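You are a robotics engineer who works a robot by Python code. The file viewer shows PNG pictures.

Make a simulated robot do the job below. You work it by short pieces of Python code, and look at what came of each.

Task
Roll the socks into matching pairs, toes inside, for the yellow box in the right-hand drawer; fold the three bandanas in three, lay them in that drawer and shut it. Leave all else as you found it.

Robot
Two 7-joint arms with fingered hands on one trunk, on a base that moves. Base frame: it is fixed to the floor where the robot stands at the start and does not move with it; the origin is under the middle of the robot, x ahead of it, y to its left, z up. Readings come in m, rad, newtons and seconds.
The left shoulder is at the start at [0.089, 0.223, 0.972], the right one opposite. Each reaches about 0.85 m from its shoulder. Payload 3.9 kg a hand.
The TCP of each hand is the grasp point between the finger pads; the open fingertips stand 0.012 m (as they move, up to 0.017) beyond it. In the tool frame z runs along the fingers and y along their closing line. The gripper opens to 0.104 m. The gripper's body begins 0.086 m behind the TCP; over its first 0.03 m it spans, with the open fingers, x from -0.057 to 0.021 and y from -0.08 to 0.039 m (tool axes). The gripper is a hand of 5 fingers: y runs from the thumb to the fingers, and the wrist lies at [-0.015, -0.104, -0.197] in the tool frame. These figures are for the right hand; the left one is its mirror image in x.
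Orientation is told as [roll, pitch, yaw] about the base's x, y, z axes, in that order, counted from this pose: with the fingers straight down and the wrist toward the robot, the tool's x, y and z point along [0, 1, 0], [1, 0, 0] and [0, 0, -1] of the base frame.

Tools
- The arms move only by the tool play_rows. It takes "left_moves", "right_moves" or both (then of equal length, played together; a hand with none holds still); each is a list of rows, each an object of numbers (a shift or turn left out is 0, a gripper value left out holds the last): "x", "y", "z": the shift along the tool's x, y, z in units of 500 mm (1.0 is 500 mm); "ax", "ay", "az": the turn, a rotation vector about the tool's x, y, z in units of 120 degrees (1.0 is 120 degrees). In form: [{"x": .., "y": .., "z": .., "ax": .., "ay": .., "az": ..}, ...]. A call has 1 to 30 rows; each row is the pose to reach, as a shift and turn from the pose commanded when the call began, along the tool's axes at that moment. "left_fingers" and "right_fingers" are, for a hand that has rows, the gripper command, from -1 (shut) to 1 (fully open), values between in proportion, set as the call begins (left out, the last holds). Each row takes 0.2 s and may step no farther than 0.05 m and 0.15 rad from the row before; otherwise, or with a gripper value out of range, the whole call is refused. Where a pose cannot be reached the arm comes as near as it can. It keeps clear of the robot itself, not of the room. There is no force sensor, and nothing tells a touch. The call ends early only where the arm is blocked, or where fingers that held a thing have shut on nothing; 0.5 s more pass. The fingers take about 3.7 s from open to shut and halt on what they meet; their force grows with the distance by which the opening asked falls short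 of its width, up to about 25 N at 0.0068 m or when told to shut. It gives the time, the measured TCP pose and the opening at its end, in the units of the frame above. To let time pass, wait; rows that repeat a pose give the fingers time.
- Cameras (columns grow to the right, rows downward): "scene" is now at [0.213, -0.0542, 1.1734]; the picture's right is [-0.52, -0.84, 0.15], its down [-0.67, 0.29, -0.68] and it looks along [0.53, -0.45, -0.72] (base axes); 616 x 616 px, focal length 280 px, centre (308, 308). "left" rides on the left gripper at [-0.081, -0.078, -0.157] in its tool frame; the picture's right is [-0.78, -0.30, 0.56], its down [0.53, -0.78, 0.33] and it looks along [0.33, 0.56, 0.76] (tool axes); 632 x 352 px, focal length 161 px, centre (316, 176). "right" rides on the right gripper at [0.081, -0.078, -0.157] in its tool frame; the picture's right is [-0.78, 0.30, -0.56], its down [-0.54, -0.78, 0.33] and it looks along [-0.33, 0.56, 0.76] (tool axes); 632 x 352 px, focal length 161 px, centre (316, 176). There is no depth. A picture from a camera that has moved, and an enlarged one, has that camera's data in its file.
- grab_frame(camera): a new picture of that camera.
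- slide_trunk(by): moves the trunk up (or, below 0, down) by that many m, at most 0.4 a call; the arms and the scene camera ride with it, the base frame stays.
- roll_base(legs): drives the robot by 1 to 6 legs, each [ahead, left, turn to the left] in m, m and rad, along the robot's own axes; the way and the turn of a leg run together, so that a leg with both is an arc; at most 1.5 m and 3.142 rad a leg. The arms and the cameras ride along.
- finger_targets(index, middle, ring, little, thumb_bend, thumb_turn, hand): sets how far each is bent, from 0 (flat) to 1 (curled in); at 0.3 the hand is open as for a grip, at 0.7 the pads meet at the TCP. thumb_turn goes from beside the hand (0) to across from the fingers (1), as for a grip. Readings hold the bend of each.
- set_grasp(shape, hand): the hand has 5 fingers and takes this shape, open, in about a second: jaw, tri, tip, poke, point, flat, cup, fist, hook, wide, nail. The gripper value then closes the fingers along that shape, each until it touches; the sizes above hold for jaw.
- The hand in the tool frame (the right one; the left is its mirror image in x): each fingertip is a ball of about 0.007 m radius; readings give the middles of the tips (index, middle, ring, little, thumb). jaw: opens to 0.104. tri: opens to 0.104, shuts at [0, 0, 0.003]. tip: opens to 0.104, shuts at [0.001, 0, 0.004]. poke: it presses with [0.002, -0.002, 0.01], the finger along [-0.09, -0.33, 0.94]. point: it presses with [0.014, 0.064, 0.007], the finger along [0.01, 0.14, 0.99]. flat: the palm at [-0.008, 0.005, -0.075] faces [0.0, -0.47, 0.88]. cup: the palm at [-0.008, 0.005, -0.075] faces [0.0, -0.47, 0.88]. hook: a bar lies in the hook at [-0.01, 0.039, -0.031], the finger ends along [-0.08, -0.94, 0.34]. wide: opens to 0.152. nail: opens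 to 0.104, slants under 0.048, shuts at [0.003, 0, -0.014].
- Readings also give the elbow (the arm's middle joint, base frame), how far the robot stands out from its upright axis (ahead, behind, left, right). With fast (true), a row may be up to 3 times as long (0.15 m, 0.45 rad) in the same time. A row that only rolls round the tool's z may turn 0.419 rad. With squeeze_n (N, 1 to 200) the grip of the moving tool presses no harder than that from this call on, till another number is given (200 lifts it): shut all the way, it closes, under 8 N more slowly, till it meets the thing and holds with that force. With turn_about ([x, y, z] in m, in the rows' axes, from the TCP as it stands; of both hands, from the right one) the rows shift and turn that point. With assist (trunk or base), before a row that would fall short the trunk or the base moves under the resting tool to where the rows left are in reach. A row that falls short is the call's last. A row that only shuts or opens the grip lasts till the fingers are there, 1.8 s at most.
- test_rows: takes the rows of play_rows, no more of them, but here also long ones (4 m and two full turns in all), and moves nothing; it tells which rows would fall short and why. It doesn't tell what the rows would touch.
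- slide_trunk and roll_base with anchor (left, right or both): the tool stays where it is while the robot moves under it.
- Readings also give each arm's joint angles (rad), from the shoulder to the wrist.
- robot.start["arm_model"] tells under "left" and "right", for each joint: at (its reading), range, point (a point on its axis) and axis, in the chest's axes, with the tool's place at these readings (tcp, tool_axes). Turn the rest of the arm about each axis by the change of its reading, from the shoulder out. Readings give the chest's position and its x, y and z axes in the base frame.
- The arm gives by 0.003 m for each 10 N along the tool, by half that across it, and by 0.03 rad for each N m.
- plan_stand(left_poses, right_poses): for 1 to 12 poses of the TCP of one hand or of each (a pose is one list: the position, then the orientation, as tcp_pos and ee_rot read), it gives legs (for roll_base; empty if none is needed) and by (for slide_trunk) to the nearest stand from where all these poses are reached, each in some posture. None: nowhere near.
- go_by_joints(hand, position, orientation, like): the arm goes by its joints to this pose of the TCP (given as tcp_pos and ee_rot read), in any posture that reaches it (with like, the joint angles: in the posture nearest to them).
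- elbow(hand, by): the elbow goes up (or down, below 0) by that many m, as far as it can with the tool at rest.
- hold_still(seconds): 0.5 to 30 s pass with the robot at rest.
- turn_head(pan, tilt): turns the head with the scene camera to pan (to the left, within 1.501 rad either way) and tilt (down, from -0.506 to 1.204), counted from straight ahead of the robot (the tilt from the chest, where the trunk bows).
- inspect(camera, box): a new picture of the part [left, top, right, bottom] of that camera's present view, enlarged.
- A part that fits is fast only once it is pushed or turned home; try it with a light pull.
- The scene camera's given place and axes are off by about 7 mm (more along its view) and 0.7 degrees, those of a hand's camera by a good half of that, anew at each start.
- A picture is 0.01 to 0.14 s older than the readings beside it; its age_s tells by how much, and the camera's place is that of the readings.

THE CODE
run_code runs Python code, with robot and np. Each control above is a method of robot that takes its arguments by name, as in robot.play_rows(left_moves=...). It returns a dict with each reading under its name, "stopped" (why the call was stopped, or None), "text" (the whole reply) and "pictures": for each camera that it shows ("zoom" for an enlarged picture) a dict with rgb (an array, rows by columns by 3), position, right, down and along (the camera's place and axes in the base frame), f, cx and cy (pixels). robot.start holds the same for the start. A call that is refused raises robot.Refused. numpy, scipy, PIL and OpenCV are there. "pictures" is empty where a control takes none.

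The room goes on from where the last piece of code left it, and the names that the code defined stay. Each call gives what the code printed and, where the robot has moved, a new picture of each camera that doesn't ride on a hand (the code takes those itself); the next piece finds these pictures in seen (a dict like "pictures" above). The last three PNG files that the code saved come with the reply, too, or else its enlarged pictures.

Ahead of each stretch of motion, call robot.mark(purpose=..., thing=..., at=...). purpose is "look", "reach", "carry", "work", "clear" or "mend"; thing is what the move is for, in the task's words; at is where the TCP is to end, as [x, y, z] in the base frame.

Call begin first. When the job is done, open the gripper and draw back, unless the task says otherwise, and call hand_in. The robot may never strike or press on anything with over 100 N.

Request:
begin()

```text
The code runs in /workdir/runs/start0.
time: 0.0
left_tcp_pos: [0.4667, -0.0548, 0.9981]
left_ee_rot: [0.0, 0.0, -0.002]
left_opening: 0.1036
left_shape: jaw
left_bend: [0.3, 0.3, 0.3, 0.3, 0.3, 0.97]
left_fingertips: [[-0.0058, 0.0577, 0.0031], [0.0113, 0.0596, 0.0042], [0.0287, 0.0602, 0.0005], [0.0432, 0.0569, -0.0182], [0.0004, -0.06, 0.0018]]
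left_joint angles: [2.426, 0.18, -1.442, 1.735, -1.623, 1.693, -1.593]
left_elbow: [0.362, 0.262, 1.151]
right_tcp_pos: [0.3305, -0.4174, 0.8976]
right_ee_rot: [0.0, 0.002, 0.0]
right_opening: 0.1036
right_shape: jaw
right_bend: [0.3, 0.3, 0.3, 0.3, 0.3, 0.97]
right_fingertips: [[0.006, 0.0585, 0.0027], [-0.011, 0.0598, 0.0043], [-0.028, 0.0587, -0.0006], [-0.0429, 0.056, -0.0186], [0.0001, -0.059, 0.0019]]
right_joint angles: [1.15, 2.379, -0.737, 2.361, 1.991, -0.787, 0.211]
right_elbow: [-0.075, -0.459, 1.131]
trunk travel left (down, up): [-0.108, 0.283]
robot x, y, heading: [-0.002, 0.0019, 0.002]
stands out: [0.54, 0.44, 0.31, 0.54]
chest position: [0.052, -0.0018, 0.9826]
chest axes: [[0.9599, 0.0005, -0.2803], [0.0, 1.0, 0.0018], [0.2803, -0.0018, 0.9599]]
head pan, tilt: [-0.571, 0.567]
at 0 s; pictures: scene
```

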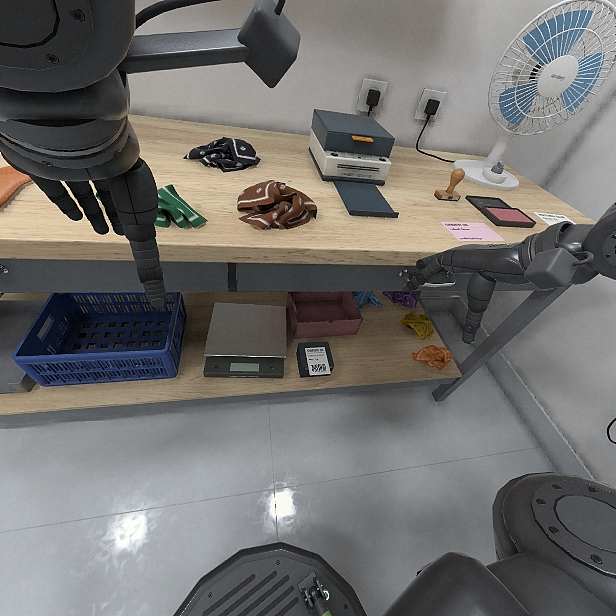

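```python
from PIL import Image
s=robot.start
print(s.keys())
for k,v in s.items():
    if k not in('pictures',): print(k, v)
p=s['pictures']['scene']
print({k:v for k,v in p.items() if k!='rgb'})
for c in ['left','right']:
    r=robot.grab_frame(camera=c)
    print(r['pictures'].keys())
    Image.fromarray(r['pictures'][c]['rgb']).resize((1264,704),Image.LANCZOS).save(c+'.png')
Image.fromarray(p['rgb']).resize((1232,1232),Image.LANCZOS).save('scene.png')
```

```text
dict_keys(['stopped', 'text', 'time', 'left_tcp_pos', 'left_ee_rot', 'left_opening', 'left_shape', 'left_bend', 'left_fingertips', 'left_joint angles', 'left_elbow', 'right_tcp_pos', 'right_ee_rot', 'right_opening', 'right_shape', 'right_bend', 'right_fingertips', 'right_joint angles', 'right_elbow', 'trunk travel left (down, up)', 'robot x, y, heading', 'stands out', 'chest position', 'chest axes', 'head pan, tilt', 'pictures', 'arm_model'])
stopped None
text time: 0.0
left_tcp_pos: [0.4667, -0.0548, 0.9981]
left_ee_rot: [0.0, 0.0, -0.002]
left_opening: 0.1036
left_shape: jaw
left_bend: [0.3, 0.3, 0.3, 0.3, 0.3, 0.97]
left_fingertips: [[-0.0058, 0.0577, 0.0031], [0.0113, 0.0596, 0.0042], [0.0287, 0.0602, 0.0005], [0.0432, 0.0569, -0.0182], [0.0004, -0.06, 0.0018]]
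left_joint angles: [2.426, 0.18, -1.442, 1.735, -1.623, 1.693, -1.593]
left_elbow: [0.362, 0.262, 1.151]
right_tcp_pos: [0.3305, -0.4174, 0.8976]
right_ee_rot: [0.0, 0.002, 0.0]
right_opening: 0.1036
right_shape: jaw
right_bend: [0.3, 0.3, 0.3, 0.3, 0.3, 0.97]
right_fingertips: [[0.006, 0.0585, 0.0027], [-0.011, 0.0598, 0.0043], [-0.028, 0.0587, -0.0006], [-0.0429, 0.056, -0.0186], [0.0001, -0.059, 0.0019]]
right_joint angles: [1.15, 2.379, -0.737, 2.361, 1.991, -0.787, 0.211]
right_elbow: [-0.075, -0.459, 1.131]
trunk travel left (down, up): [-0.108, 0.283]
robot x, y, heading: [-0.002, 0.0019, 0.002]
stands out: [0.54, 0.44, 0.31, 0.54]
chest position: [0.052, -0.0018, 0.9826]
chest axes: [[0.9599, 0.0005, -0.2803], [0.0, 1.0, 0.0018], [0.2803, -0.0018, 0.9599]]
head pan, tilt: [-0.571, 0.567]
time 0.0
left_tcp_pos [0.4667, -0.0548, 0.9981]
left_ee_rot [0.0, 0.0, -0.002]
left_opening 0.1036
left_shape jaw
left_bend [0.3, 0.3, 0.3, 0.3, 0.3, 0.97]
left_fingertips [[-0.0058, 0.0577, 0.0031], [0.0113, 0.0596, 0.0042], [0.0287, 0.0602, 0.0005], [0.0432, 0.0569, -0.0182], [0.0004, -0.06, 0.0018]]
left_joint angles [2.426, 0.18, -1.442, 1.735, -1.623, 1.693, -1.593]
left_elbow [0.362, 0.262, 1.151]
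right_tcp_pos [0.3305, -0.4174, 0.8976]
right_ee_rot [0.0, 0.002, 0.0]
right_opening 0.1036
right_shape jaw
right_bend [0.3, 0.3, 0.3, 0.3, 0.3, 0.97]
right_fingertips [[0.006, 0.0585, 0.0027], [-0.011, 0.0598, 0.0043], [-0.028, 0.0587, -0.0006], [-0.0429, 0.056, -0.0186], [0.0001, -0.059, 0.0019]]
right_joint angles [1.15, 2.379, -0.737, 2.361, 1.991, -0.787, 0.211]
right_elbow [-0.075, -0.459, 1.131]
trunk travel left (down, up) [-0.108, 0.283]
robot x, y, heading [-0.002, 0.0019, 0.002]
stands out [0.54, 0.44, 0.31, 0.54]
chest position [0.052, -0.0018, 0.9826]
chest axes [[0.9599, 0.0005, -0.2803], [0.0, 1.0, 0.0018], [0.2803, -0.0018, 0.9599]]
head pan, tilt [-0.571, 0.567]
arm_model {'left': {'at': [2.42688, 0.18029, -1.44234, 1.73573, -1.62316, 1.69314, -1.59383], 'range': [[-1.15192, 2.96706], [-0.40143, 2.56563], [-2.56563, 2.56563], [0.03491, 2.51327], [-2.86234, 2.86234], [-2.00713, 2.00713], [-3.00197, 3.00197]], 'point': [[0.039, 0.1553, 0.0001], [0.039, 0.2248, 0.0], [0.1023, 0.2426, 0.0731], [0.2504, 0.2644, 0.2479], [0.2548, 0.1688, 0.2725], [0.2369, -0.0351, 0.292], [0.281, -0.0354, 0.2592]], 'axis': [[-0.0005, -1.0, 0.0018], [-0.7559, 0.0016, 0.6547], [-0.6442, -0.1802, -0.7433], [0.7647, -0.1275, -0.6317], [0.0869, 0.9917, -0.095], [0.5976, 0.0244, 0.8014], [-0.8017, 0.0043, 0.5977]], 'slides': [False, False, False, False, False, False, False], 'tcp': [0.3924, -0.0511, 0.1321], 'tool_axes': [[0.0026, 1.0, -0.0037], [0.9598, -0.0015, 0.2806], [0.2806, -0.0043, -0.9598]]}, 'right': {'at': [1.14965, 2.37941, -0.73705, 2.36143, 1.99194, -0.78767, 0.21084], 'range': [[-1.15192, 2.96706], [-0.40143, 2.56563], [-2.56563, 2.56563], [0.03491, 2.51327], [-2.86234, 2.86234], [-2.00713, 2.00713], [-3.00197, 3.00197]], 'point': [[0.0388, -0.1517, 0.0007], [0.0388,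 -0.2213, 0.0008], [-0.0262, -0.289, 0.0299], [-0.1632, -0.4569, 0.1076], [-0.0674, -0.4591, 0.1315], [0.1342, -0.4286, 0.1588], [0.1782, -0.4287, 0.1259]], 'axis': [[-0.0005, -1.0, 0.0018], [-0.4079, -0.0014, -0.913], [-0.6608, -0.6896, 0.2963], [-0.1925, 0.5372, 0.8212], [0.98, 0.1486, 0.1325], [0.1251, -0.9773, 0.1708], [0.8011, -0.0021, -0.5985]], 'slides': [False, False, False, False, False, False, False], 'tcp': [0.2896, -0.4141, -0.0015], 'tool_axes': [[0.0002, 1.0, -0.0033], [0.9601, 0.0008, 0.2796], [0.2796, -0.0032, -0.9601]]}}
{'position': array([ 0.213 , -0.0542,  1.1734]), 'right': array([-0.5184, -0.8419,  0.1498]), 'down': array([-0.6703,  0.2913, -0.6825]), 'along': array([ 0.5309, -0.4543, -0.7154]), 'f': 280.4, 'cx': 308.0, 'cy': 308.0, 'age_s': 0.042}
dict_keys(['left'])
dict_keys(['right'])
at 0 s; pictures: left.png, right.png, scene.png
```

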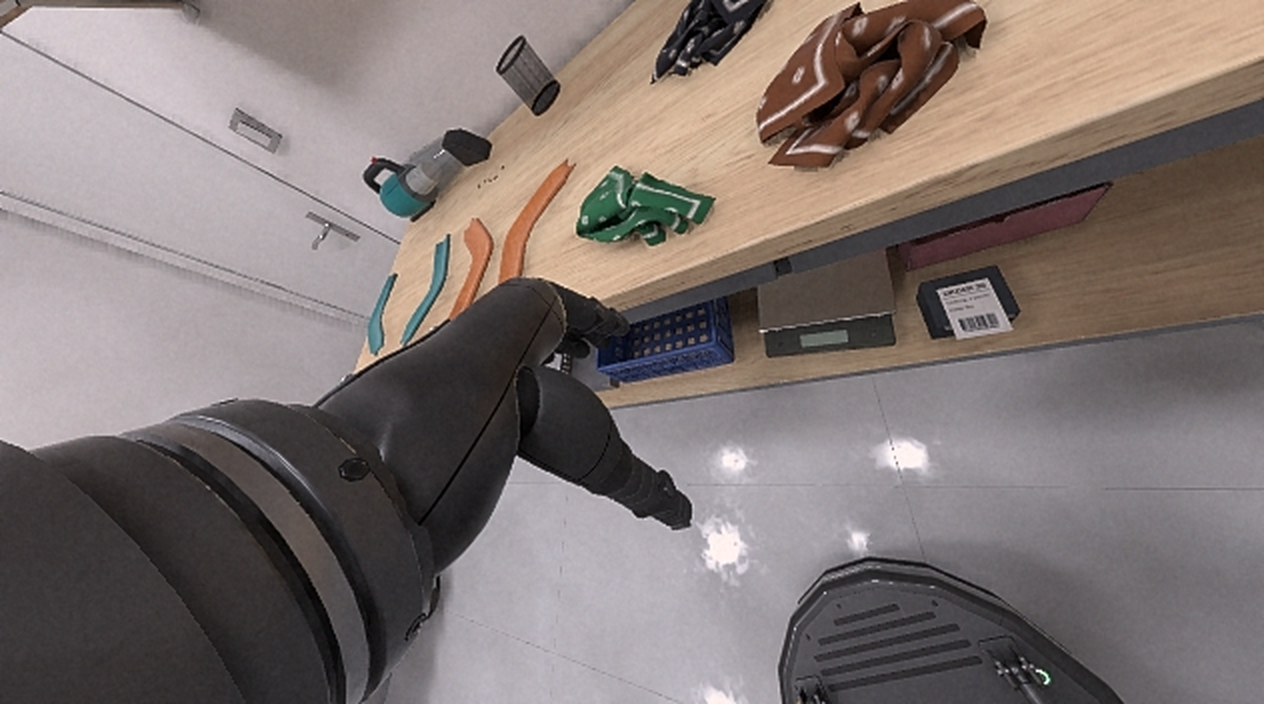

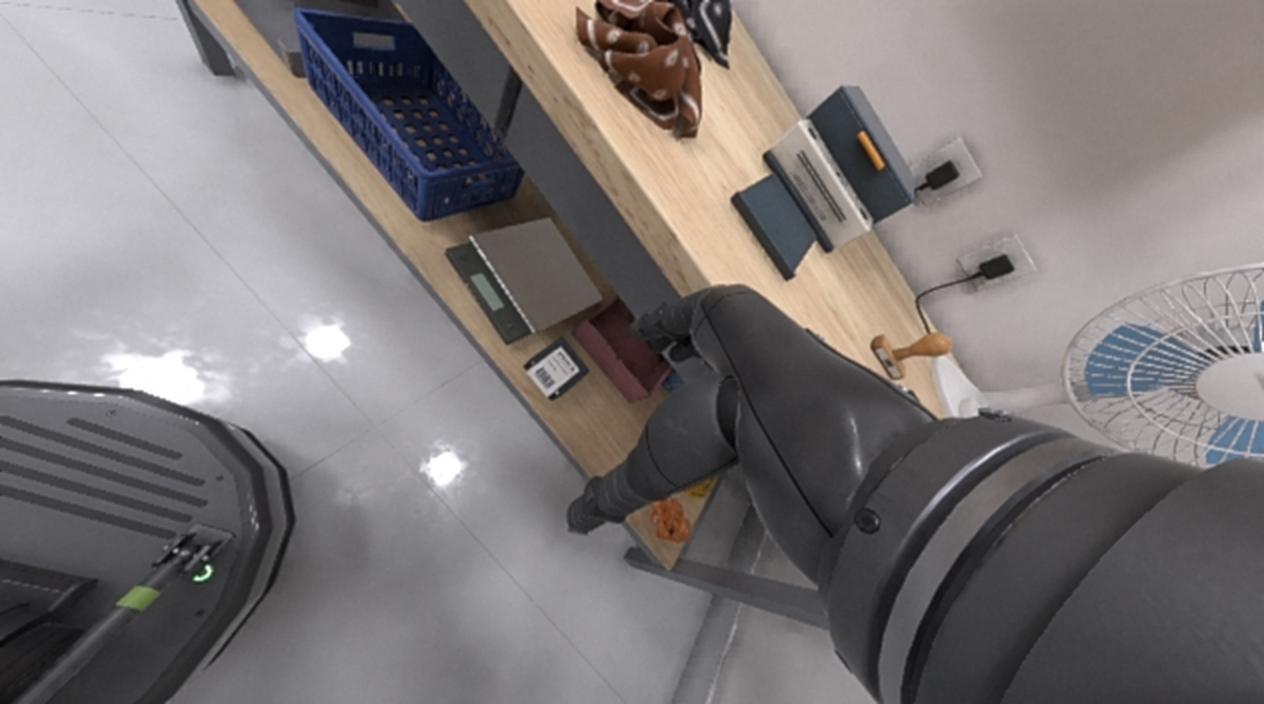

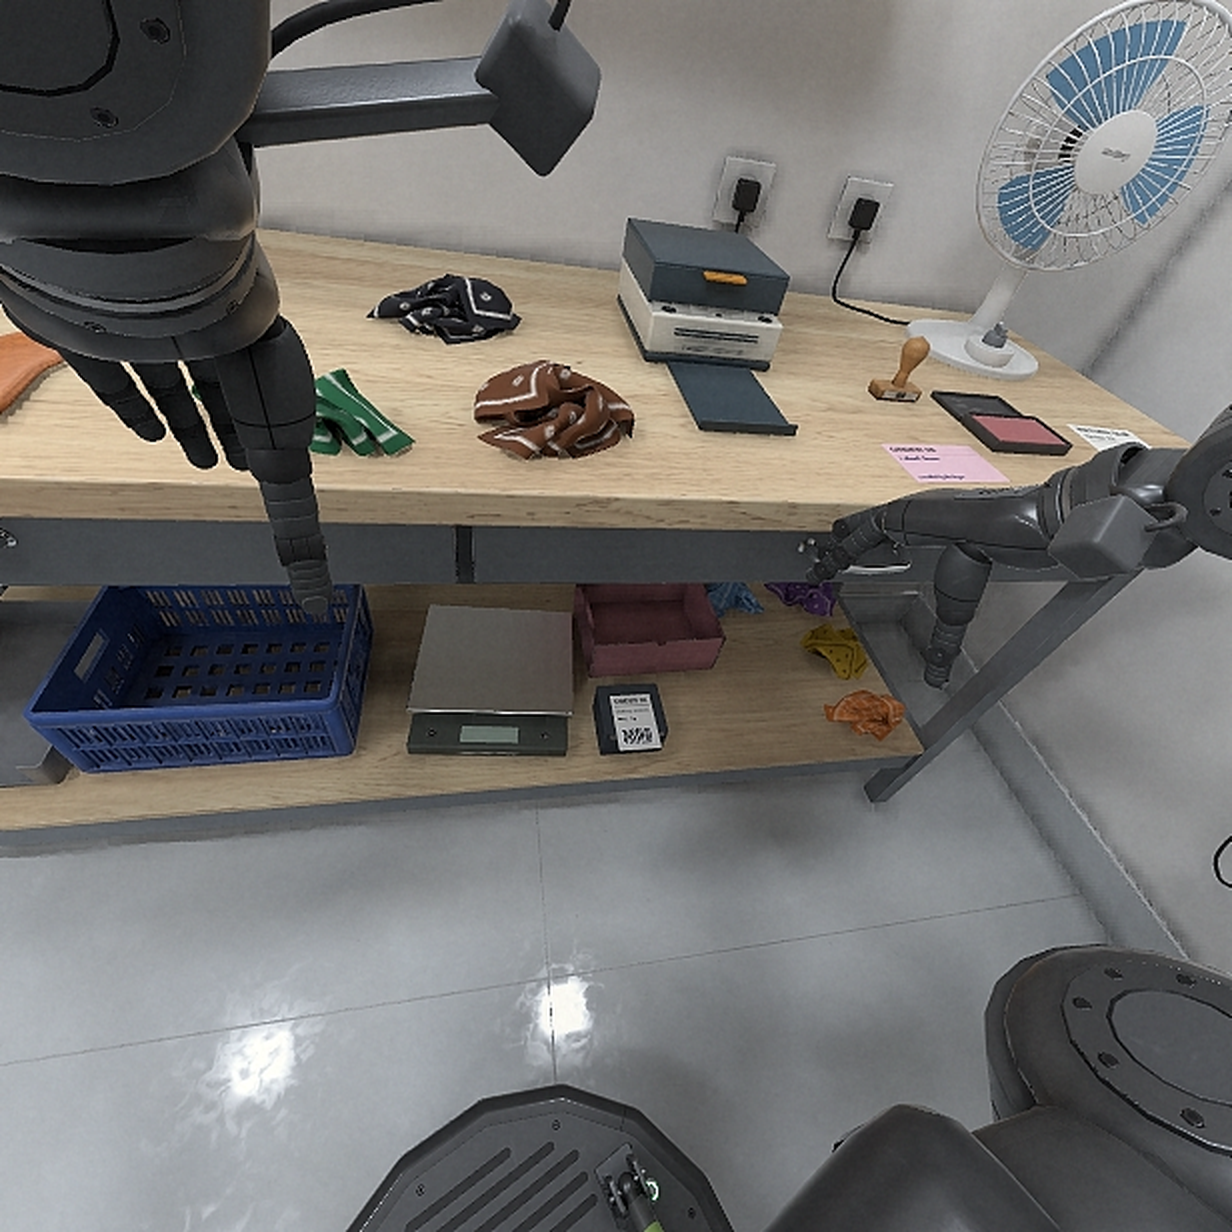

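```python
import cv2, pickle
from scipy.spatial.transform import Rotation as Rot
np.set_printoptions(precision=4,suppress=True,linewidth=160)
def ray(p,u,v):
    d=np.array(p['along'])+np.array(p['right'])*(u-p['cx'])/p['f']+np.array(p['down'])*(v-p['cy'])/p['f']
    return np.array(p['position']),d/np.linalg.norm(d)
def onz(p,u,v,z):
    o,d=ray(p,u,v); return o+d*(z-o[2])/d[2]
def proj(p,X):
    d=np.array(X)-np.array(p['position'])
    a=d@np.array(p['along'])
    return np.stack([p['cx']+p['f']*(d@np.array(p['right']))/a, p['cy']+p['f']*(d@np.array(p['down']))/a],-1)
def tri(obs):
    A=np.zeros((3,3));b=np.zeros(3)
    rs=[ray(*o) for o in obs]
    for o,d in rs:
        M=np.eye(3)-np.outer(d,d);A+=M;b+=M@o
    X=np.linalg.solve(A,b)
    return X,[float(np.linalg.norm(np.cross(X-o,d))) for o,d in rs]
def grab(c): return robot.grab_frame(camera=c)['pictures'][c]
def zoom(c,box): return robot.inspect(camera=c,box=[int(b) for b in box])['pictures']['zoom']
def save(p,name,k=1):
    im=Image.fromarray(p['rgb'] if isinstance(p,dict) else p)
    if k!=1: im=im.resize((int(im.width*k),int(im.height*k)),Image.LANCZOS)
    im.save(name+'.png')
S0=grab('scene');L0=grab('left');R0=grab('right')
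z=zoom('scene',[140,110,340,310]); print(z['rgb'].shape,{k:v for k,v in z.items() if k!='rgb'}); save(z,'z1')
z=zoom('scene',[330,180,530,380]); save(z,'z2')
z=zoom('left',[160,0,420,200]); print(z['rgb'].shape); save(z,'z3')
```

```text
(616, 616, 3) {'position': array([ 0.213 , -0.0542,  1.1734]), 'right': array([-0.5184, -0.8419,  0.1498]), 'down': array([-0.6703,  0.2913, -0.6825]), 'along': array([ 0.5309, -0.4543, -0.7154]), 'f': 863.5, 'cx': 517.4, 'cy': 609.8, 'age_s': 0.042}
(352, 632, 3)
at 0 s; pictures: z1.png, z2.png, z3.png
```

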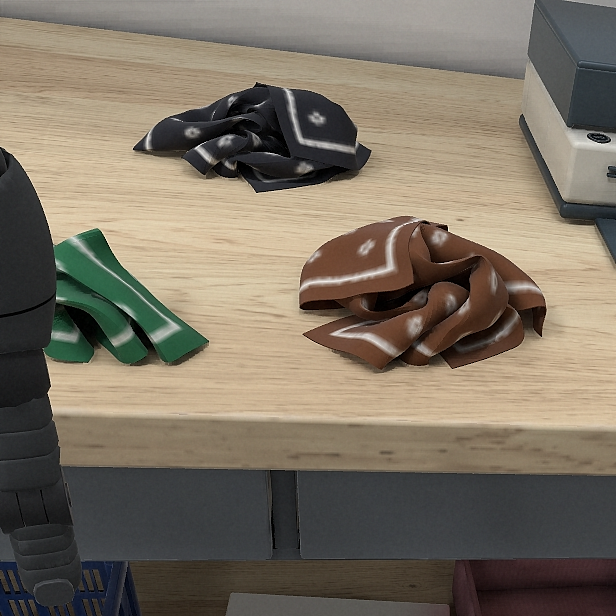

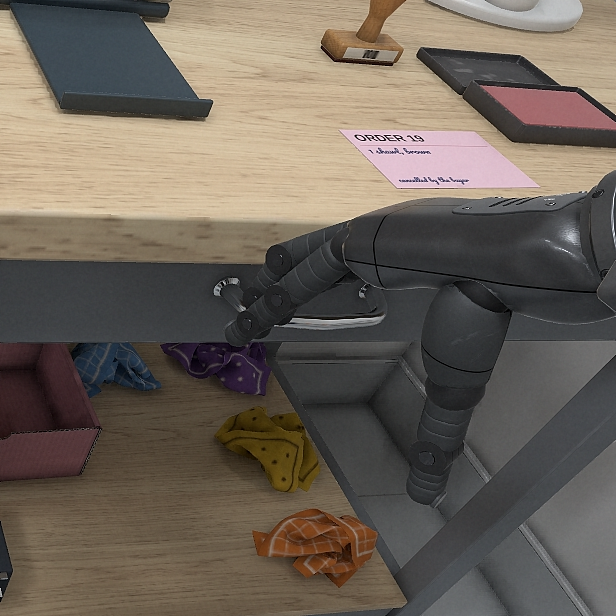

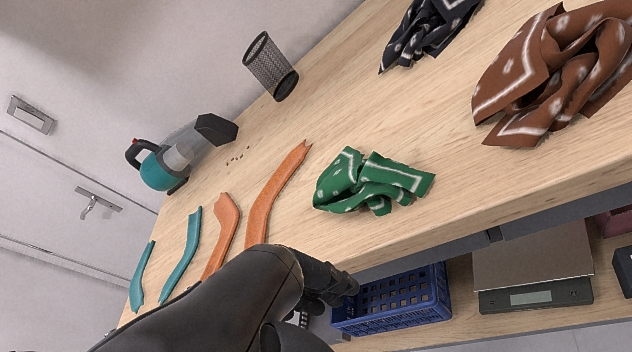

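```python
Z1=zoom('scene',[140,110,340,310]); Z3=zoom('left',[160,0,420,200]); Z2=zoom('scene',[330,180,530,380])
print(tri([(Z1,303,335),(Z3,482,143)]))  # brown corner
print(tri([(Z1,133,149),(Z3,379,73)]))  # black corner
print(tri([(Z1,209,342),(Z3,436,175)]))  # green corner
print(tri([(Z1,170,364),(Z3,421,198)]))  # green corner
print(tri([(S0,397,217),(R0,396,139.5)]))  # printer tray corner
print(tri([(S0,350,214),(R0,366,99)]))  # printer tray corner
print('floor', onz(S0,438,400,0))
for zt in [0.76,0.78,0.8]:
  print(zt,[onz(S0,u,v,zt) for u,v in [(0,239),(200,245),(400,252),(135,116),(310,135),(500,157),(595,222)]])
```

```text
(array([ 0.7017, -0.2451,  0.8731]), [0.0016031210952391695, 0.0016031210952392695])
(array([ 1.0689, -0.2319,  0.8562]), [0.0027928730655133473, 0.0027928730655131092])
(array([ 0.701 , -0.183 ,  0.8791]), [0.00010143599816459976, 0.00010143599816459923])
(array([ 0.6796, -0.1526,  0.8827]), [0.0013487186179554995, 0.001348718617955413])
(array([ 0.5689, -0.5521,  0.9041]), [0.002667362888466131, 0.0026673628884662745])
(array([ 0.6067, -0.448 ,  0.9042]), [0.00035665660617976877, 0.0003566566061798605])
floor [ 0.3083 -1.0646  0.    ]
0.76 [array([0.9476, 0.1773, 0.76  ]), array([ 0.8008, -0.1846,  0.76  ]), array([ 0.5989, -0.6695,  0.76  ]), array([ 1.8032, -0.2173,  0.76  ]), array([ 1.5392, -0.9565,  0.76  ]), array([ 1.1179, -2.0558,  0.76  ]), array([ 0.4543, -1.7012,  0.76  ])]
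0.78 [array([0.9121, 0.1661, 0.78  ]), array([ 0.7723, -0.1783,  0.78  ]), array([ 0.5802, -0.6397,  0.78  ]), array([ 1.7262, -0.2094,  0.78  ]), array([ 1.4751, -0.9128,  0.78  ]), array([ 1.0741, -1.959 ,  0.78  ]), array([ 0.4426, -1.6215,  0.78  ])]
0.8 [array([0.8766, 0.1549, 0.8   ]), array([ 0.7439, -0.172 ,  0.8   ]), array([ 0.5616, -0.6099,  0.8   ]), array([ 1.6493, -0.2015,  0.8   ]), array([ 1.4109, -0.8692,  0.8   ]), array([ 1.0303, -1.8621,  0.8   ]), array([ 0.4309, -1.5418,  0.8   ])]
at 0 s; pictures: 010_zoom.png, 011_zoom.png, 012_zoom.png
```

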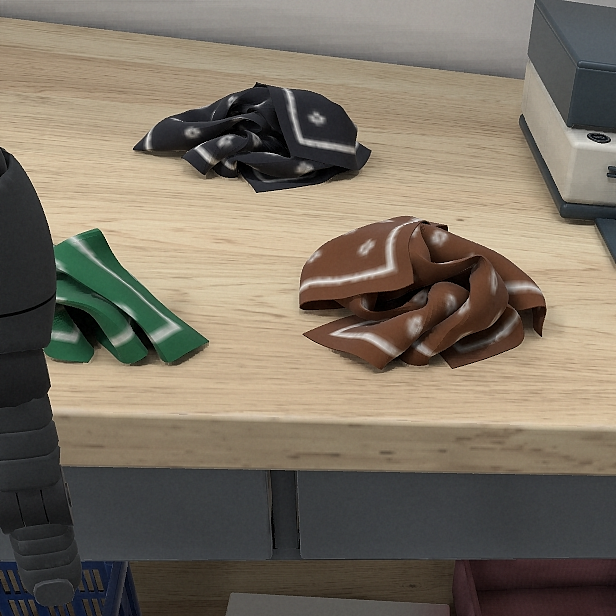

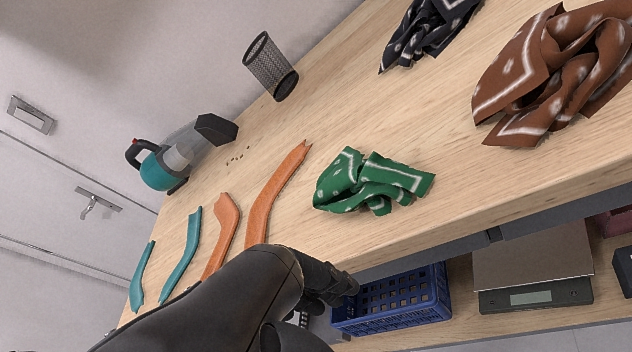

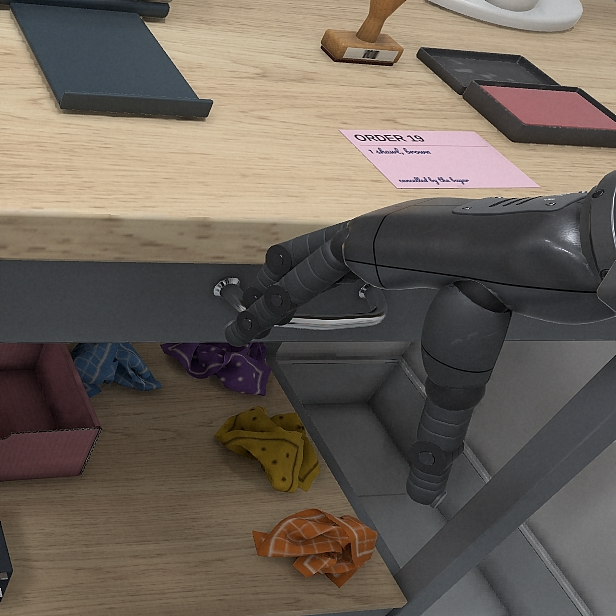

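```python
robot.mark(purpose="look",thing="socks and bandanas on the bench",at=[0.4667,-0.0548,1.25])
r=robot.slide_trunk(by=0.25); print(r['text'])
S1=grab('scene'); save(S1,'s1',2)
r=robot.turn_head(pan=0.2,tilt=0.7); print(r['text'])
S2=grab('scene'); save(S2,'s2',2)
L1=grab('left'); save(L1,'l1',2)
```

```text
time: 3.7
left_tcp_pos: [0.4658, -0.055, 1.2479]
left_ee_rot: [0.005, -0.002, -0.002]
left_opening: 0.1036
left_shape: jaw
left_bend: [0.3, 0.3, 0.3, 0.3, 0.3, 0.97]
left_fingertips: [[-0.0058, 0.0577, 0.0031], [0.0113, 0.0596, 0.0042], [0.0287, 0.0602, 0.0005], [0.0432, 0.0569, -0.0182], [0.0004, -0.06, 0.0018]]
left_joint angles: [2.059, 0.159, -1.522, 1.541, -1.733, 1.59, -1.768]
left_elbow: [0.3, 0.255, 1.397]
right_tcp_pos: [0.3297, -0.4177, 1.1471]
right_ee_rot: [0.003, -0.003, 0.0]
right_opening: 0.1036
right_shape: jaw
right_bend: [0.3, 0.3, 0.3, 0.3, 0.3, 0.97]
right_fingertips: [[0.006, 0.0585, 0.0027], [-0.011, 0.0598, 0.0043], [-0.028, 0.0587, -0.0006], [-0.0429, 0.056, -0.0186], [0.0001, -0.059, 0.0019]]
right_joint angles: [0.759, 2.002, -0.597, 2.231, 1.66, -0.944, 0.475]
right_elbow: [-0.063, -0.525, 1.348]
trunk travel left (down, up): [-0.358, 0.033]
robot x, y, heading: [-0.002, 0.0019, 0.002]
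stands out: [0.54, 0.33, 0.31, 0.6]
chest position: [-0.0284, -0.0026, 1.244]
chest axes: [[1.0, 0.0001, -0.0051], [-0.0001, 1.0, 0.0021], [0.0051, -0.0021, 1.0]]
head pan, tilt: [-0.571, 0.567]
time: 5.2
left_tcp_pos: [0.4656, -0.0553, 1.2483]
left_ee_rot: [-0.002, 0.002, -0.002]
left_opening: 0.1036
left_shape: jaw
left_bend: [0.3, 0.3, 0.3, 0.3, 0.3, 0.97]
left_fingertips: [[-0.0058, 0.0577, 0.0031], [0.0113, 0.0596, 0.0042], [0.0287, 0.0602, 0.0005], [0.0432, 0.0569, -0.0182], [0.0004, -0.06, 0.0018]]
left_joint angles: [2.058, 0.162, -1.518, 1.541, -1.73, 1.588, -1.768]
left_elbow: [0.3, 0.256, 1.397]
right_tcp_pos: [0.3298, -0.4177, 1.1475]
right_ee_rot: [0.003, -0.003, 0.0]
right_opening: 0.1036
right_shape: jaw
right_bend: [0.3, 0.3, 0.3, 0.3, 0.3, 0.97]
right_fingertips: [[0.006, 0.0585, 0.0027], [-0.011, 0.0598, 0.0043], [-0.028, 0.0587, -0.0006], [-0.0429, 0.056, -0.0186], [0.0001, -0.059, 0.0019]]
right_joint angles: [0.759, 2.002, -0.595, 2.229, 1.662, -0.944, 0.475]
right_elbow: [-0.063, -0.525, 1.348]
trunk travel left (down, up): [-0.358, 0.033]
robot x, y, heading: [-0.002, 0.0019, 0.002]
stands out: [0.54, 0.33, 0.31, 0.6]
chest position: [-0.0283, -0.0026, 1.244]
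chest axes: [[1.0, 0.0, -0.0052], [0.0, 1.0, 0.0021], [0.0052, -0.0021, 1.0]]
head pan, tilt: [0.201, 0.7]
at 5 s; pictures: scene, s1.png, s2.png, l1.png
```

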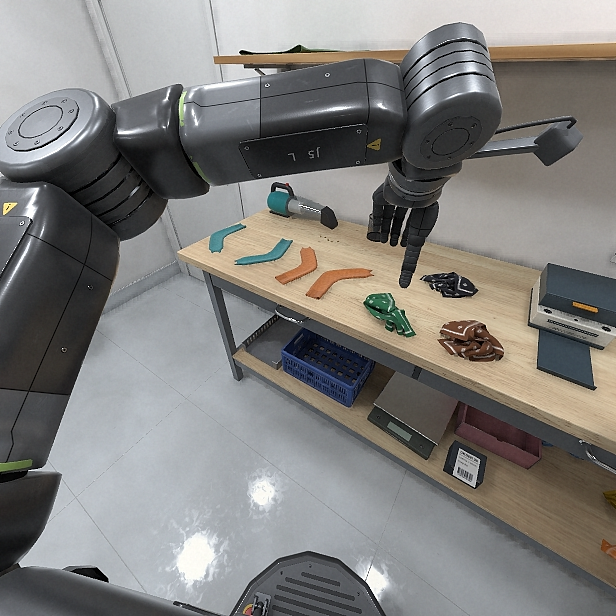

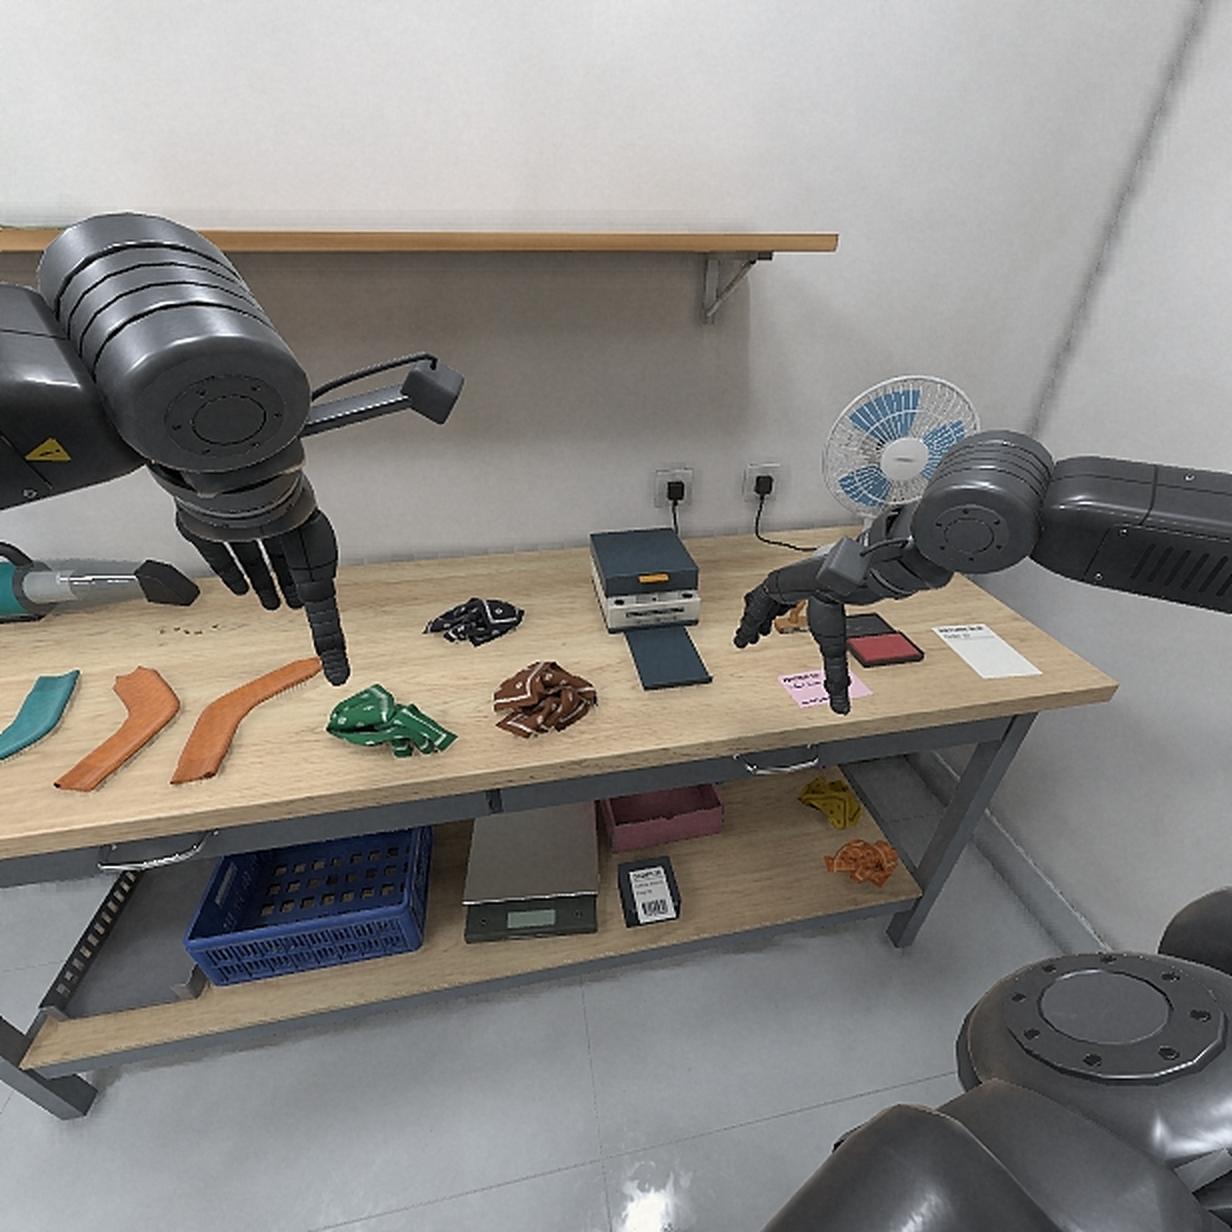

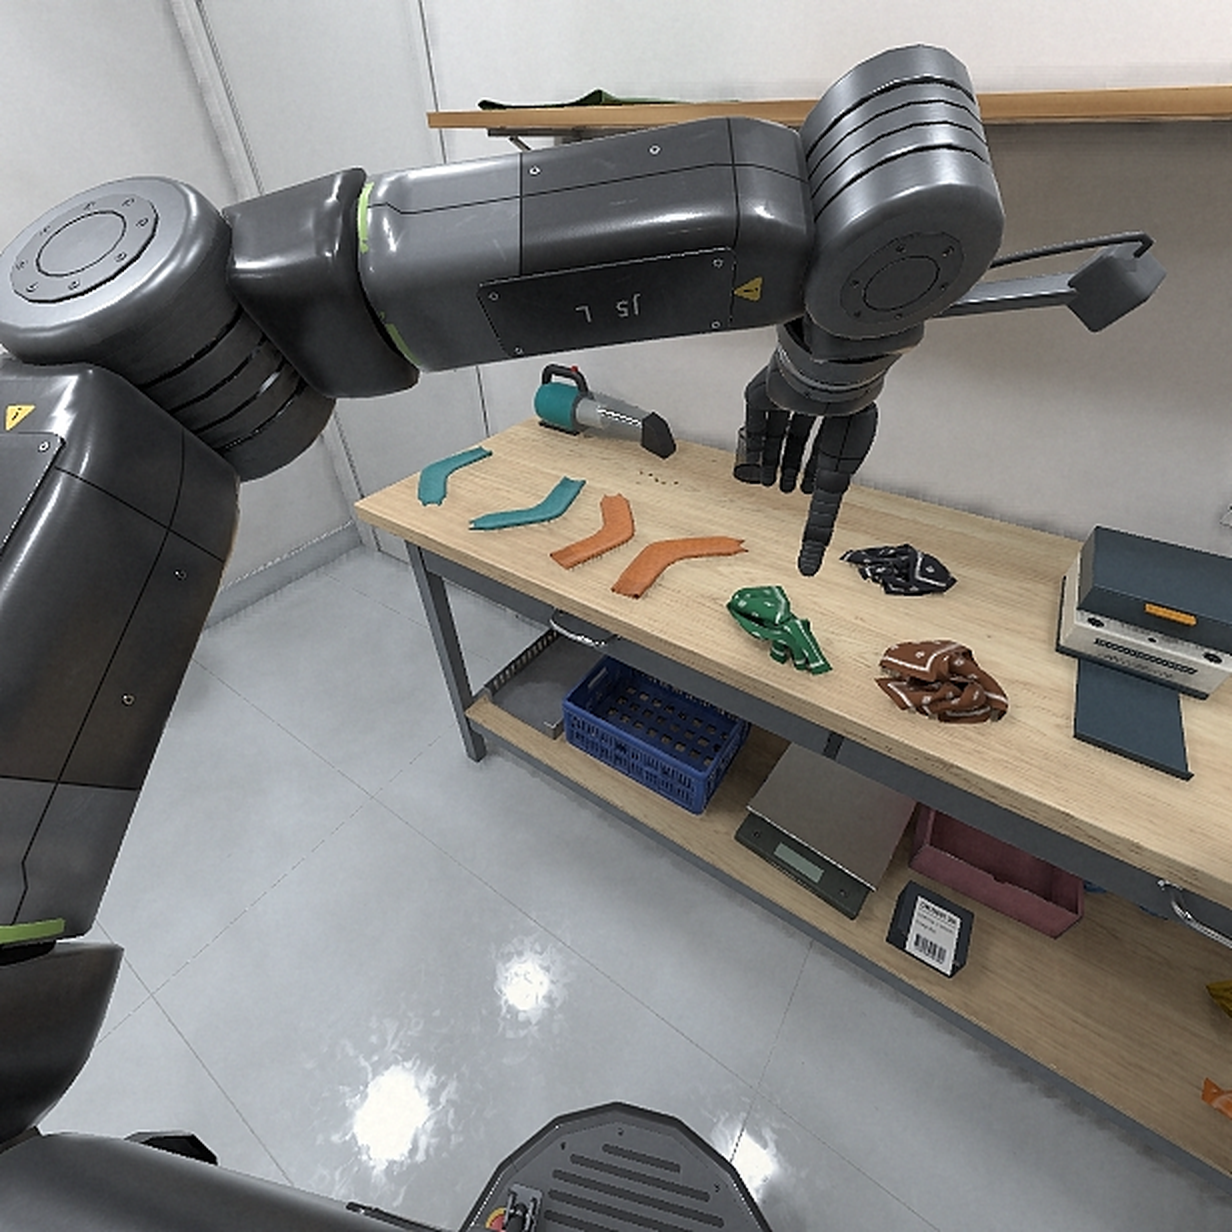

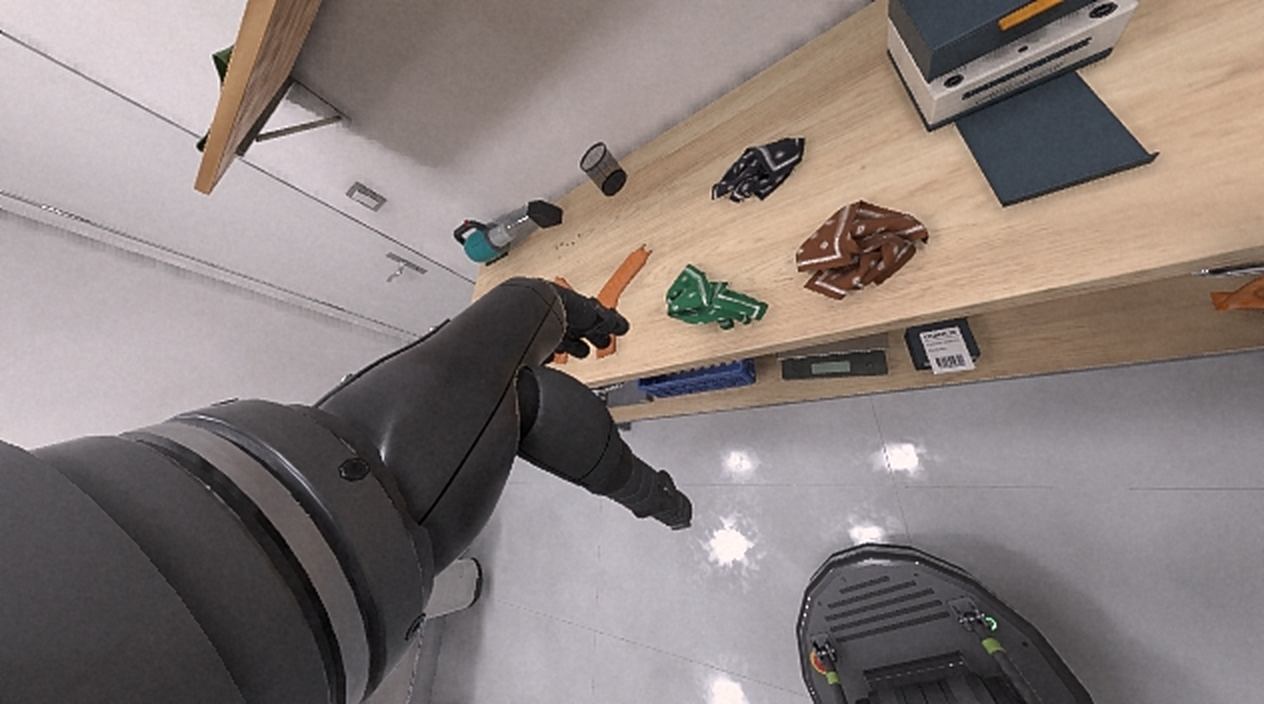

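```python
Za=zoom('scene',[190,190,390,330]); save(Za,'za',1.5)
# triangulate table height with feature matches between S0 (low) and S1/S2 (high)
print(tri([(S0,397,217),(S1,711/2,682/2),(S2,1193/2,778/2)]))
print(tri([(S0,441,222),(S1,778/2,673/2)]))
print(tri([(S0,458,241),(S1,799/2,707/2)]))
print(tri([(Z1,303,335),(S2,876/2,681/2)]))
print(tri([(Z1,133,149),(S2,839/2,559/2),(S1,423/2,632/2)]))
print(tri([(S1,171/2,782/2),(S2,612/2,591/2),(L1,598/2,355/2)]))
print(tri([(S1,54/2,786/2),(S2,550/2,556/2)]))
```

```text
(array([ 0.5772, -0.5603,  0.8969]), [0.0018681203485910326, 0.0009335736747583685, 0.0009409870341346964])
(array([ 0.5406, -0.6774,  0.8869]), [0.0033762027892233768, 0.003376202789223312])
(array([ 0.4632, -0.639 ,  0.8907]), [0.0019491908013364353, 0.0019491908013363976])
(array([ 0.6673, -0.228 ,  0.895 ]), [0.0020005001467868085, 0.0020005001467866134])
(array([ 0.9813, -0.2139,  0.8856]), [0.0018365701537462098, 0.005148284794369791, 0.003342493577927345])
(array([0.8166, 0.1711, 0.8808]), [0.004084476794140569, 0.003859041816950341, 0.0013110048196602409])
(array([0.9952, 0.3415, 0.808 ]), [0.0014674021997924443, 0.0014674021997925365])
at 5 s; pictures: za.png
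```

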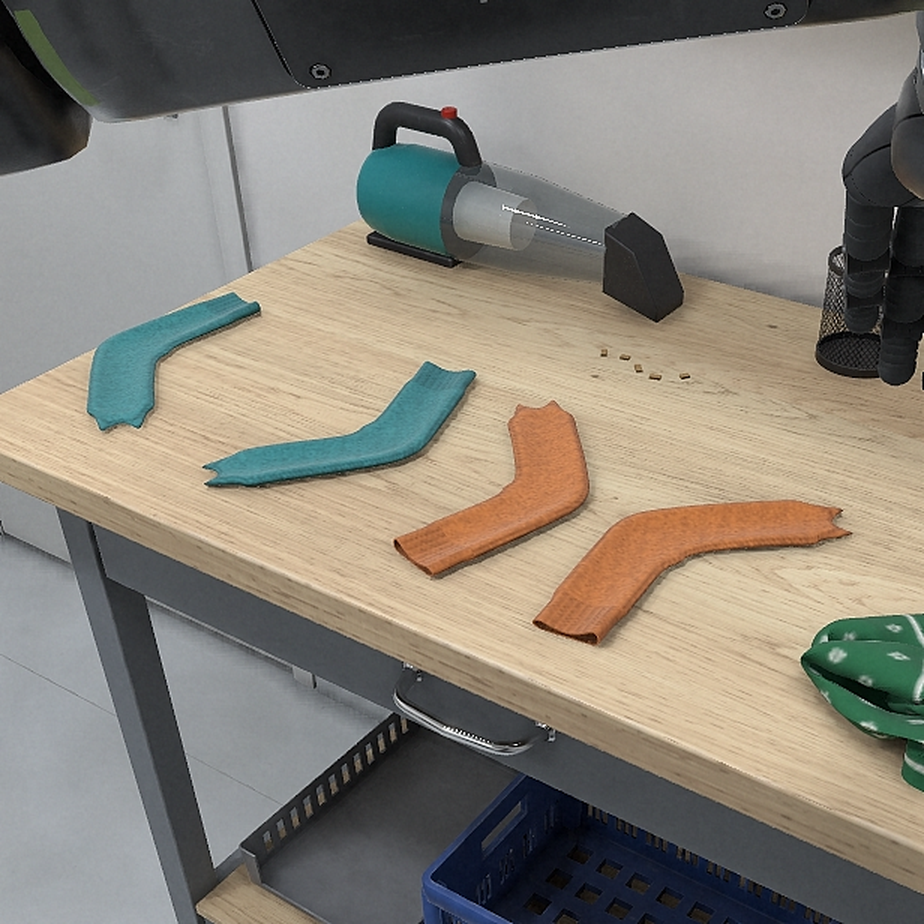

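```python
ZT=0.887
# front top edge
pts=[onz(S2,356/2,505/2,ZT),onz(S1,0,838/2,ZT),onz(S1,600/2,758/2,ZT),onz(S1,1119/2,685/2,ZT),onz(S0,0,239,ZT),onz(S0,200,245,ZT),onz(S0,400,252,ZT),onz(S2,1232/2,905/2,ZT)]
for q in pts: print(q)
P=np.array(pts)[:7,:2]; c=P.mean(0); u=np.linalg.svd(P-c)[2][0]; 
if u[1]<0:u=-u
n=np.array([u[1],-u[0]]); print(c,u,n,np.arctan2(n[1],n[0]),(P-c)@n)
TH=float(np.arctan2(n[1],n[0]))
# table frame T: X inward, Y left; origin on the front edge, abreast of the drawer gap
g=onz(S1,494/2,775/2,ZT)[:2]; O=c+u*((g-c)@u)
def T2B(p):
    p=np.asarray(p,float); c_,s_=np.cos(TH),np.sin(TH)
    out=p.copy(); out[...,0]=O[0]+c_*p[...,0]-s_*p[...,1]; out[...,1]=O[1]+s_*p[...,0]+c_*p[...,1]; return out
def B2T(p):
    p=np.asarray(p,float); c_,s_=np.cos(TH),np.sin(TH)
    out=p.copy(); dx=p[...,0]-O[0]; dy=p[...,1]-O[1]; out[...,0]=c_*dx+s_*dy; out[...,1]=-s_*dx+c_*dy; return out
def ortho(p,x0,x1,y0,y1,z=None,res=0.001,grid=0.05,name=None,lab=True):
    z=ZT if z is None else z
    xs=np.arange(x1,x0,-res); ys=np.arange(y1,y0,-res)
    X,Y=np.meshgrid(xs,ys,indexing='ij')
    W=T2B(np.stack([X,Y,np.full_like(X,z)],-1))
    uv=proj(p,W).astype(np.float32)
    behind=((W-np.array(p['position']))@np.array(p['along']))<0.02
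    uv[behind]=-10
    im=cv2.remap(np.ascontiguousarray(p['rgb']),uv[...,0]-0.5,uv[...,1]-0.5,cv2.INTER_CUBIC)
    if grid:
        ov=im.copy()
        for x in np.arange(np.ceil(x0/grid)*grid,x1,grid):
            r_=int(round((x1-x)/res)); cv2.line(ov,(0,r_),(im.shape[1],r_),(0,0,255),1)
        for y in np.arange(np.ceil(y0/grid)*grid,y1,grid):
            c_=int(round((y1-y)/res)); cv2.line(ov,(c_,0),(c_,im.shape[0]),(0,0,255),1)
        im=cv2.addWeighted(im,0.75,ov,0.25,0)
        for x in np.arange(np.ceil(x0/grid)*grid,x1,grid):
            r_=int(round((x1-x)/res)); cv2.putText(im,'%.2f'%x,(2,r_-2),cv2.FONT_HERSHEY_SIMPLEX,0.4,(255,0,0),1,cv2.LINE_AA)
        for y in np.arange(np.ceil(y0/grid)*grid,y1,grid):
            c_=int(round((y1-y)/res)); cv2.putText(im,'%.2f'%y,(c_-14,12),cv2.FONT_HERSHEY_SIMPLEX,0.4,(255,0,0),1,cv2.LINE_AA)
    if name: Image.fromarray(im).save(name+'.png')
    return im
print(O,TH,B2T(np.array([0,0,0.])))
ortho(S1,-0.1,0.8,-1.2,0.7,res=0.0015,grid=0.1,name='o1')
ortho(S2,-0.1,0.8,-0.6,1.3,res=0.0015,grid=0.1,name='o2')
ortho(Za,-0.1,0.8,0.2,1.3,res=0.001,grid=0.1,name='o3');
```

```text
[0.9828 0.7471 0.887 ]
[0.8216 0.336  0.887 ]
[ 0.5442 -0.3313  0.887 ]
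[ 0.225 -1.12   0.887]
[0.722  0.1062 0.887 ]
[ 0.6202 -0.1445  0.887 ]
[ 0.4803 -0.4804  0.887 ]
[ 0.4322 -0.5266  0.887 ]
[ 0.628  -0.1267] [0.3776 0.926 ] [ 0.926  -0.3776] -0.3871909519870254 [-0.0014  0.0046 -0.0004  0.0019 -0.001  -0.0005 -0.0032]
[ 0.5989 -0.1981] -0.3871909519870254 [-0.6294 -0.0428  0.    ]
at 5 s; pictures: o1.png, o2.png, o3.png
```

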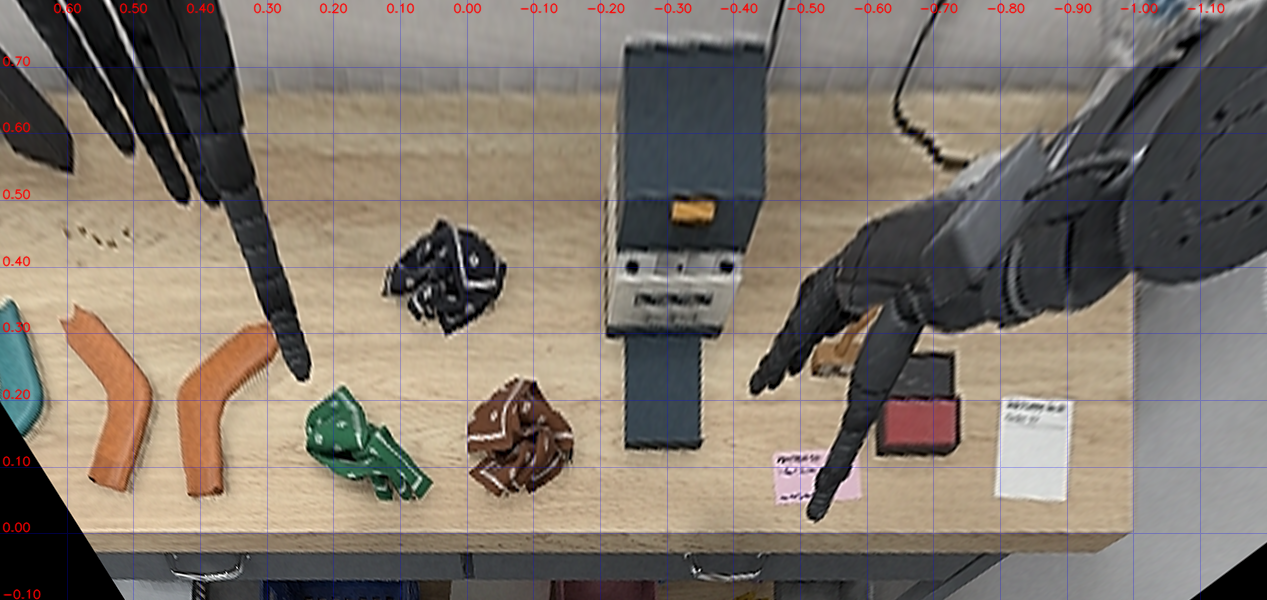

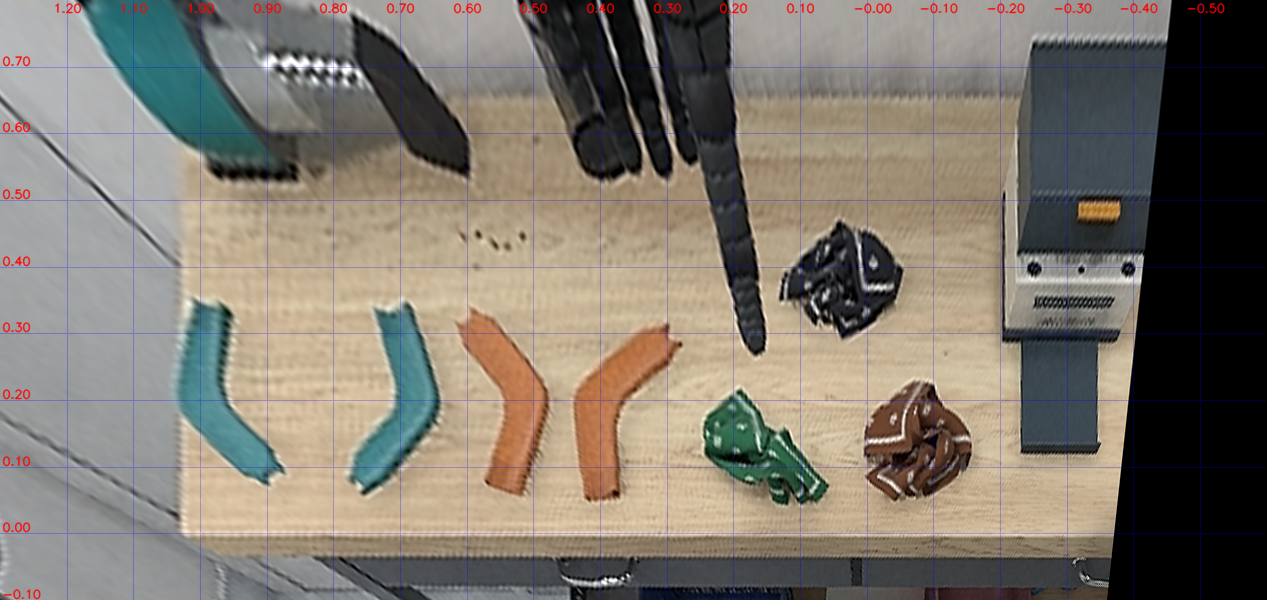

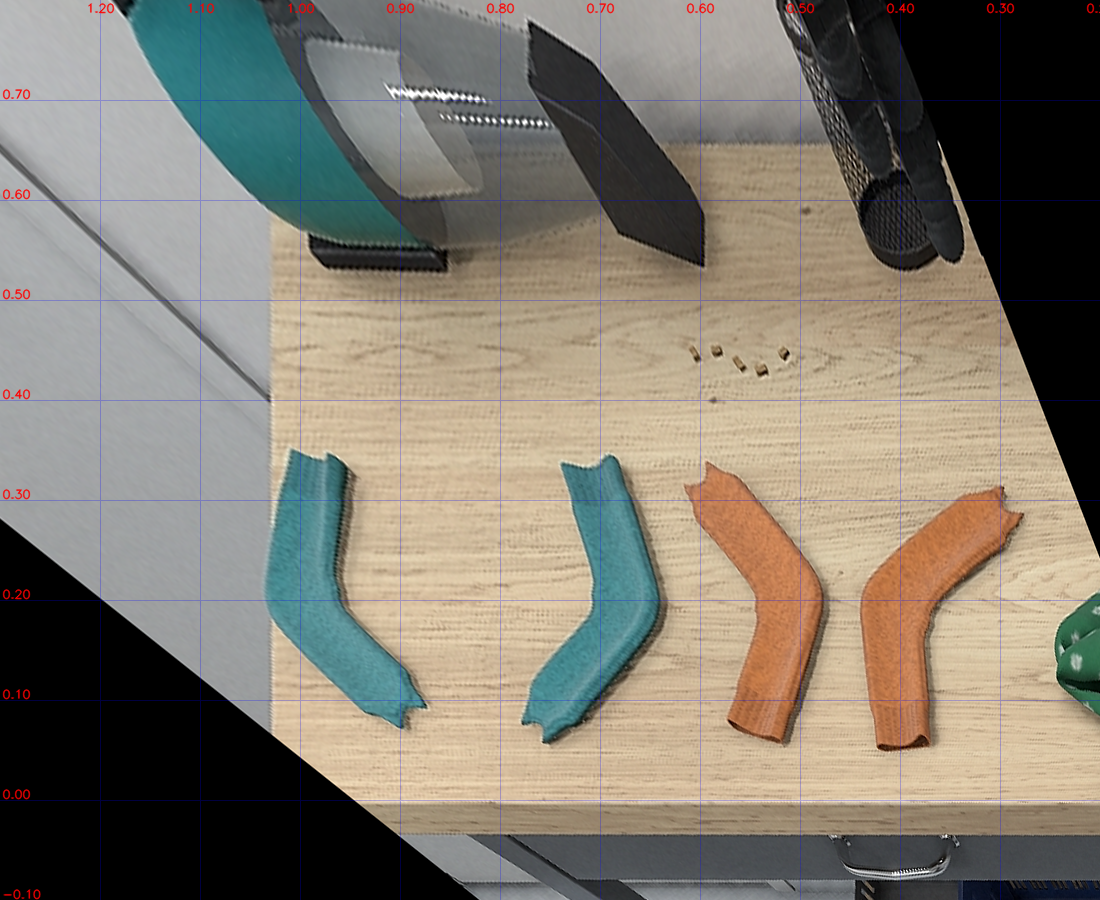

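```python
def Z2S(box,u,v,k=1):
    w=(box[2]-box[0])/616; return box[0]+u/k*w, box[1]+v/k*w
Zh=zoom('scene',[546,400,616,470]); save(Zh,'zh')
Image.fromarray(S1['rgb'][355:405,355:425]).resize((980,700),Image.LANCZOS).save('h1.png')
R1=grab('right'); save(R1,'r1',2)
print('leg foot',B2T(onz(S1,900/2,947/2,0)),B2T(onz(S1,80/2,1117/2,0)),B2T(onz(S2,474/2,762/2,0)))
X,e=tri([(S0,461,376),(S1,920/2,896/2)]);print('shelf corner',B2T(X),e)
X,e=tri([(S2,466/2,709/2),(S1,20/2,1065/2)]);print('shelf corner',B2T(X),e)
X,e=tri([(S0,281,543),(S2,615/2,1103/2)]);print('base',X,e)
```

```text
leg foot [ 0.0551 -0.9084  0.    ] [0.0568 0.9279 0.    ] [0.0483 0.9381 0.    ]
shelf corner [ 0.0469 -0.8766  0.2505] [0.00040853971220784394, 0.00040853971220772425]
shelf corner [0.1514 1.0615 0.0619] [0.0033386967870228774, 0.003338696787022106]
base [ 0.1717 -0.0153  1.1415] [0.059067710503689204, 0.05906771050368918]
at 5 s; pictures: zh.png, h1.png, r1.png
```

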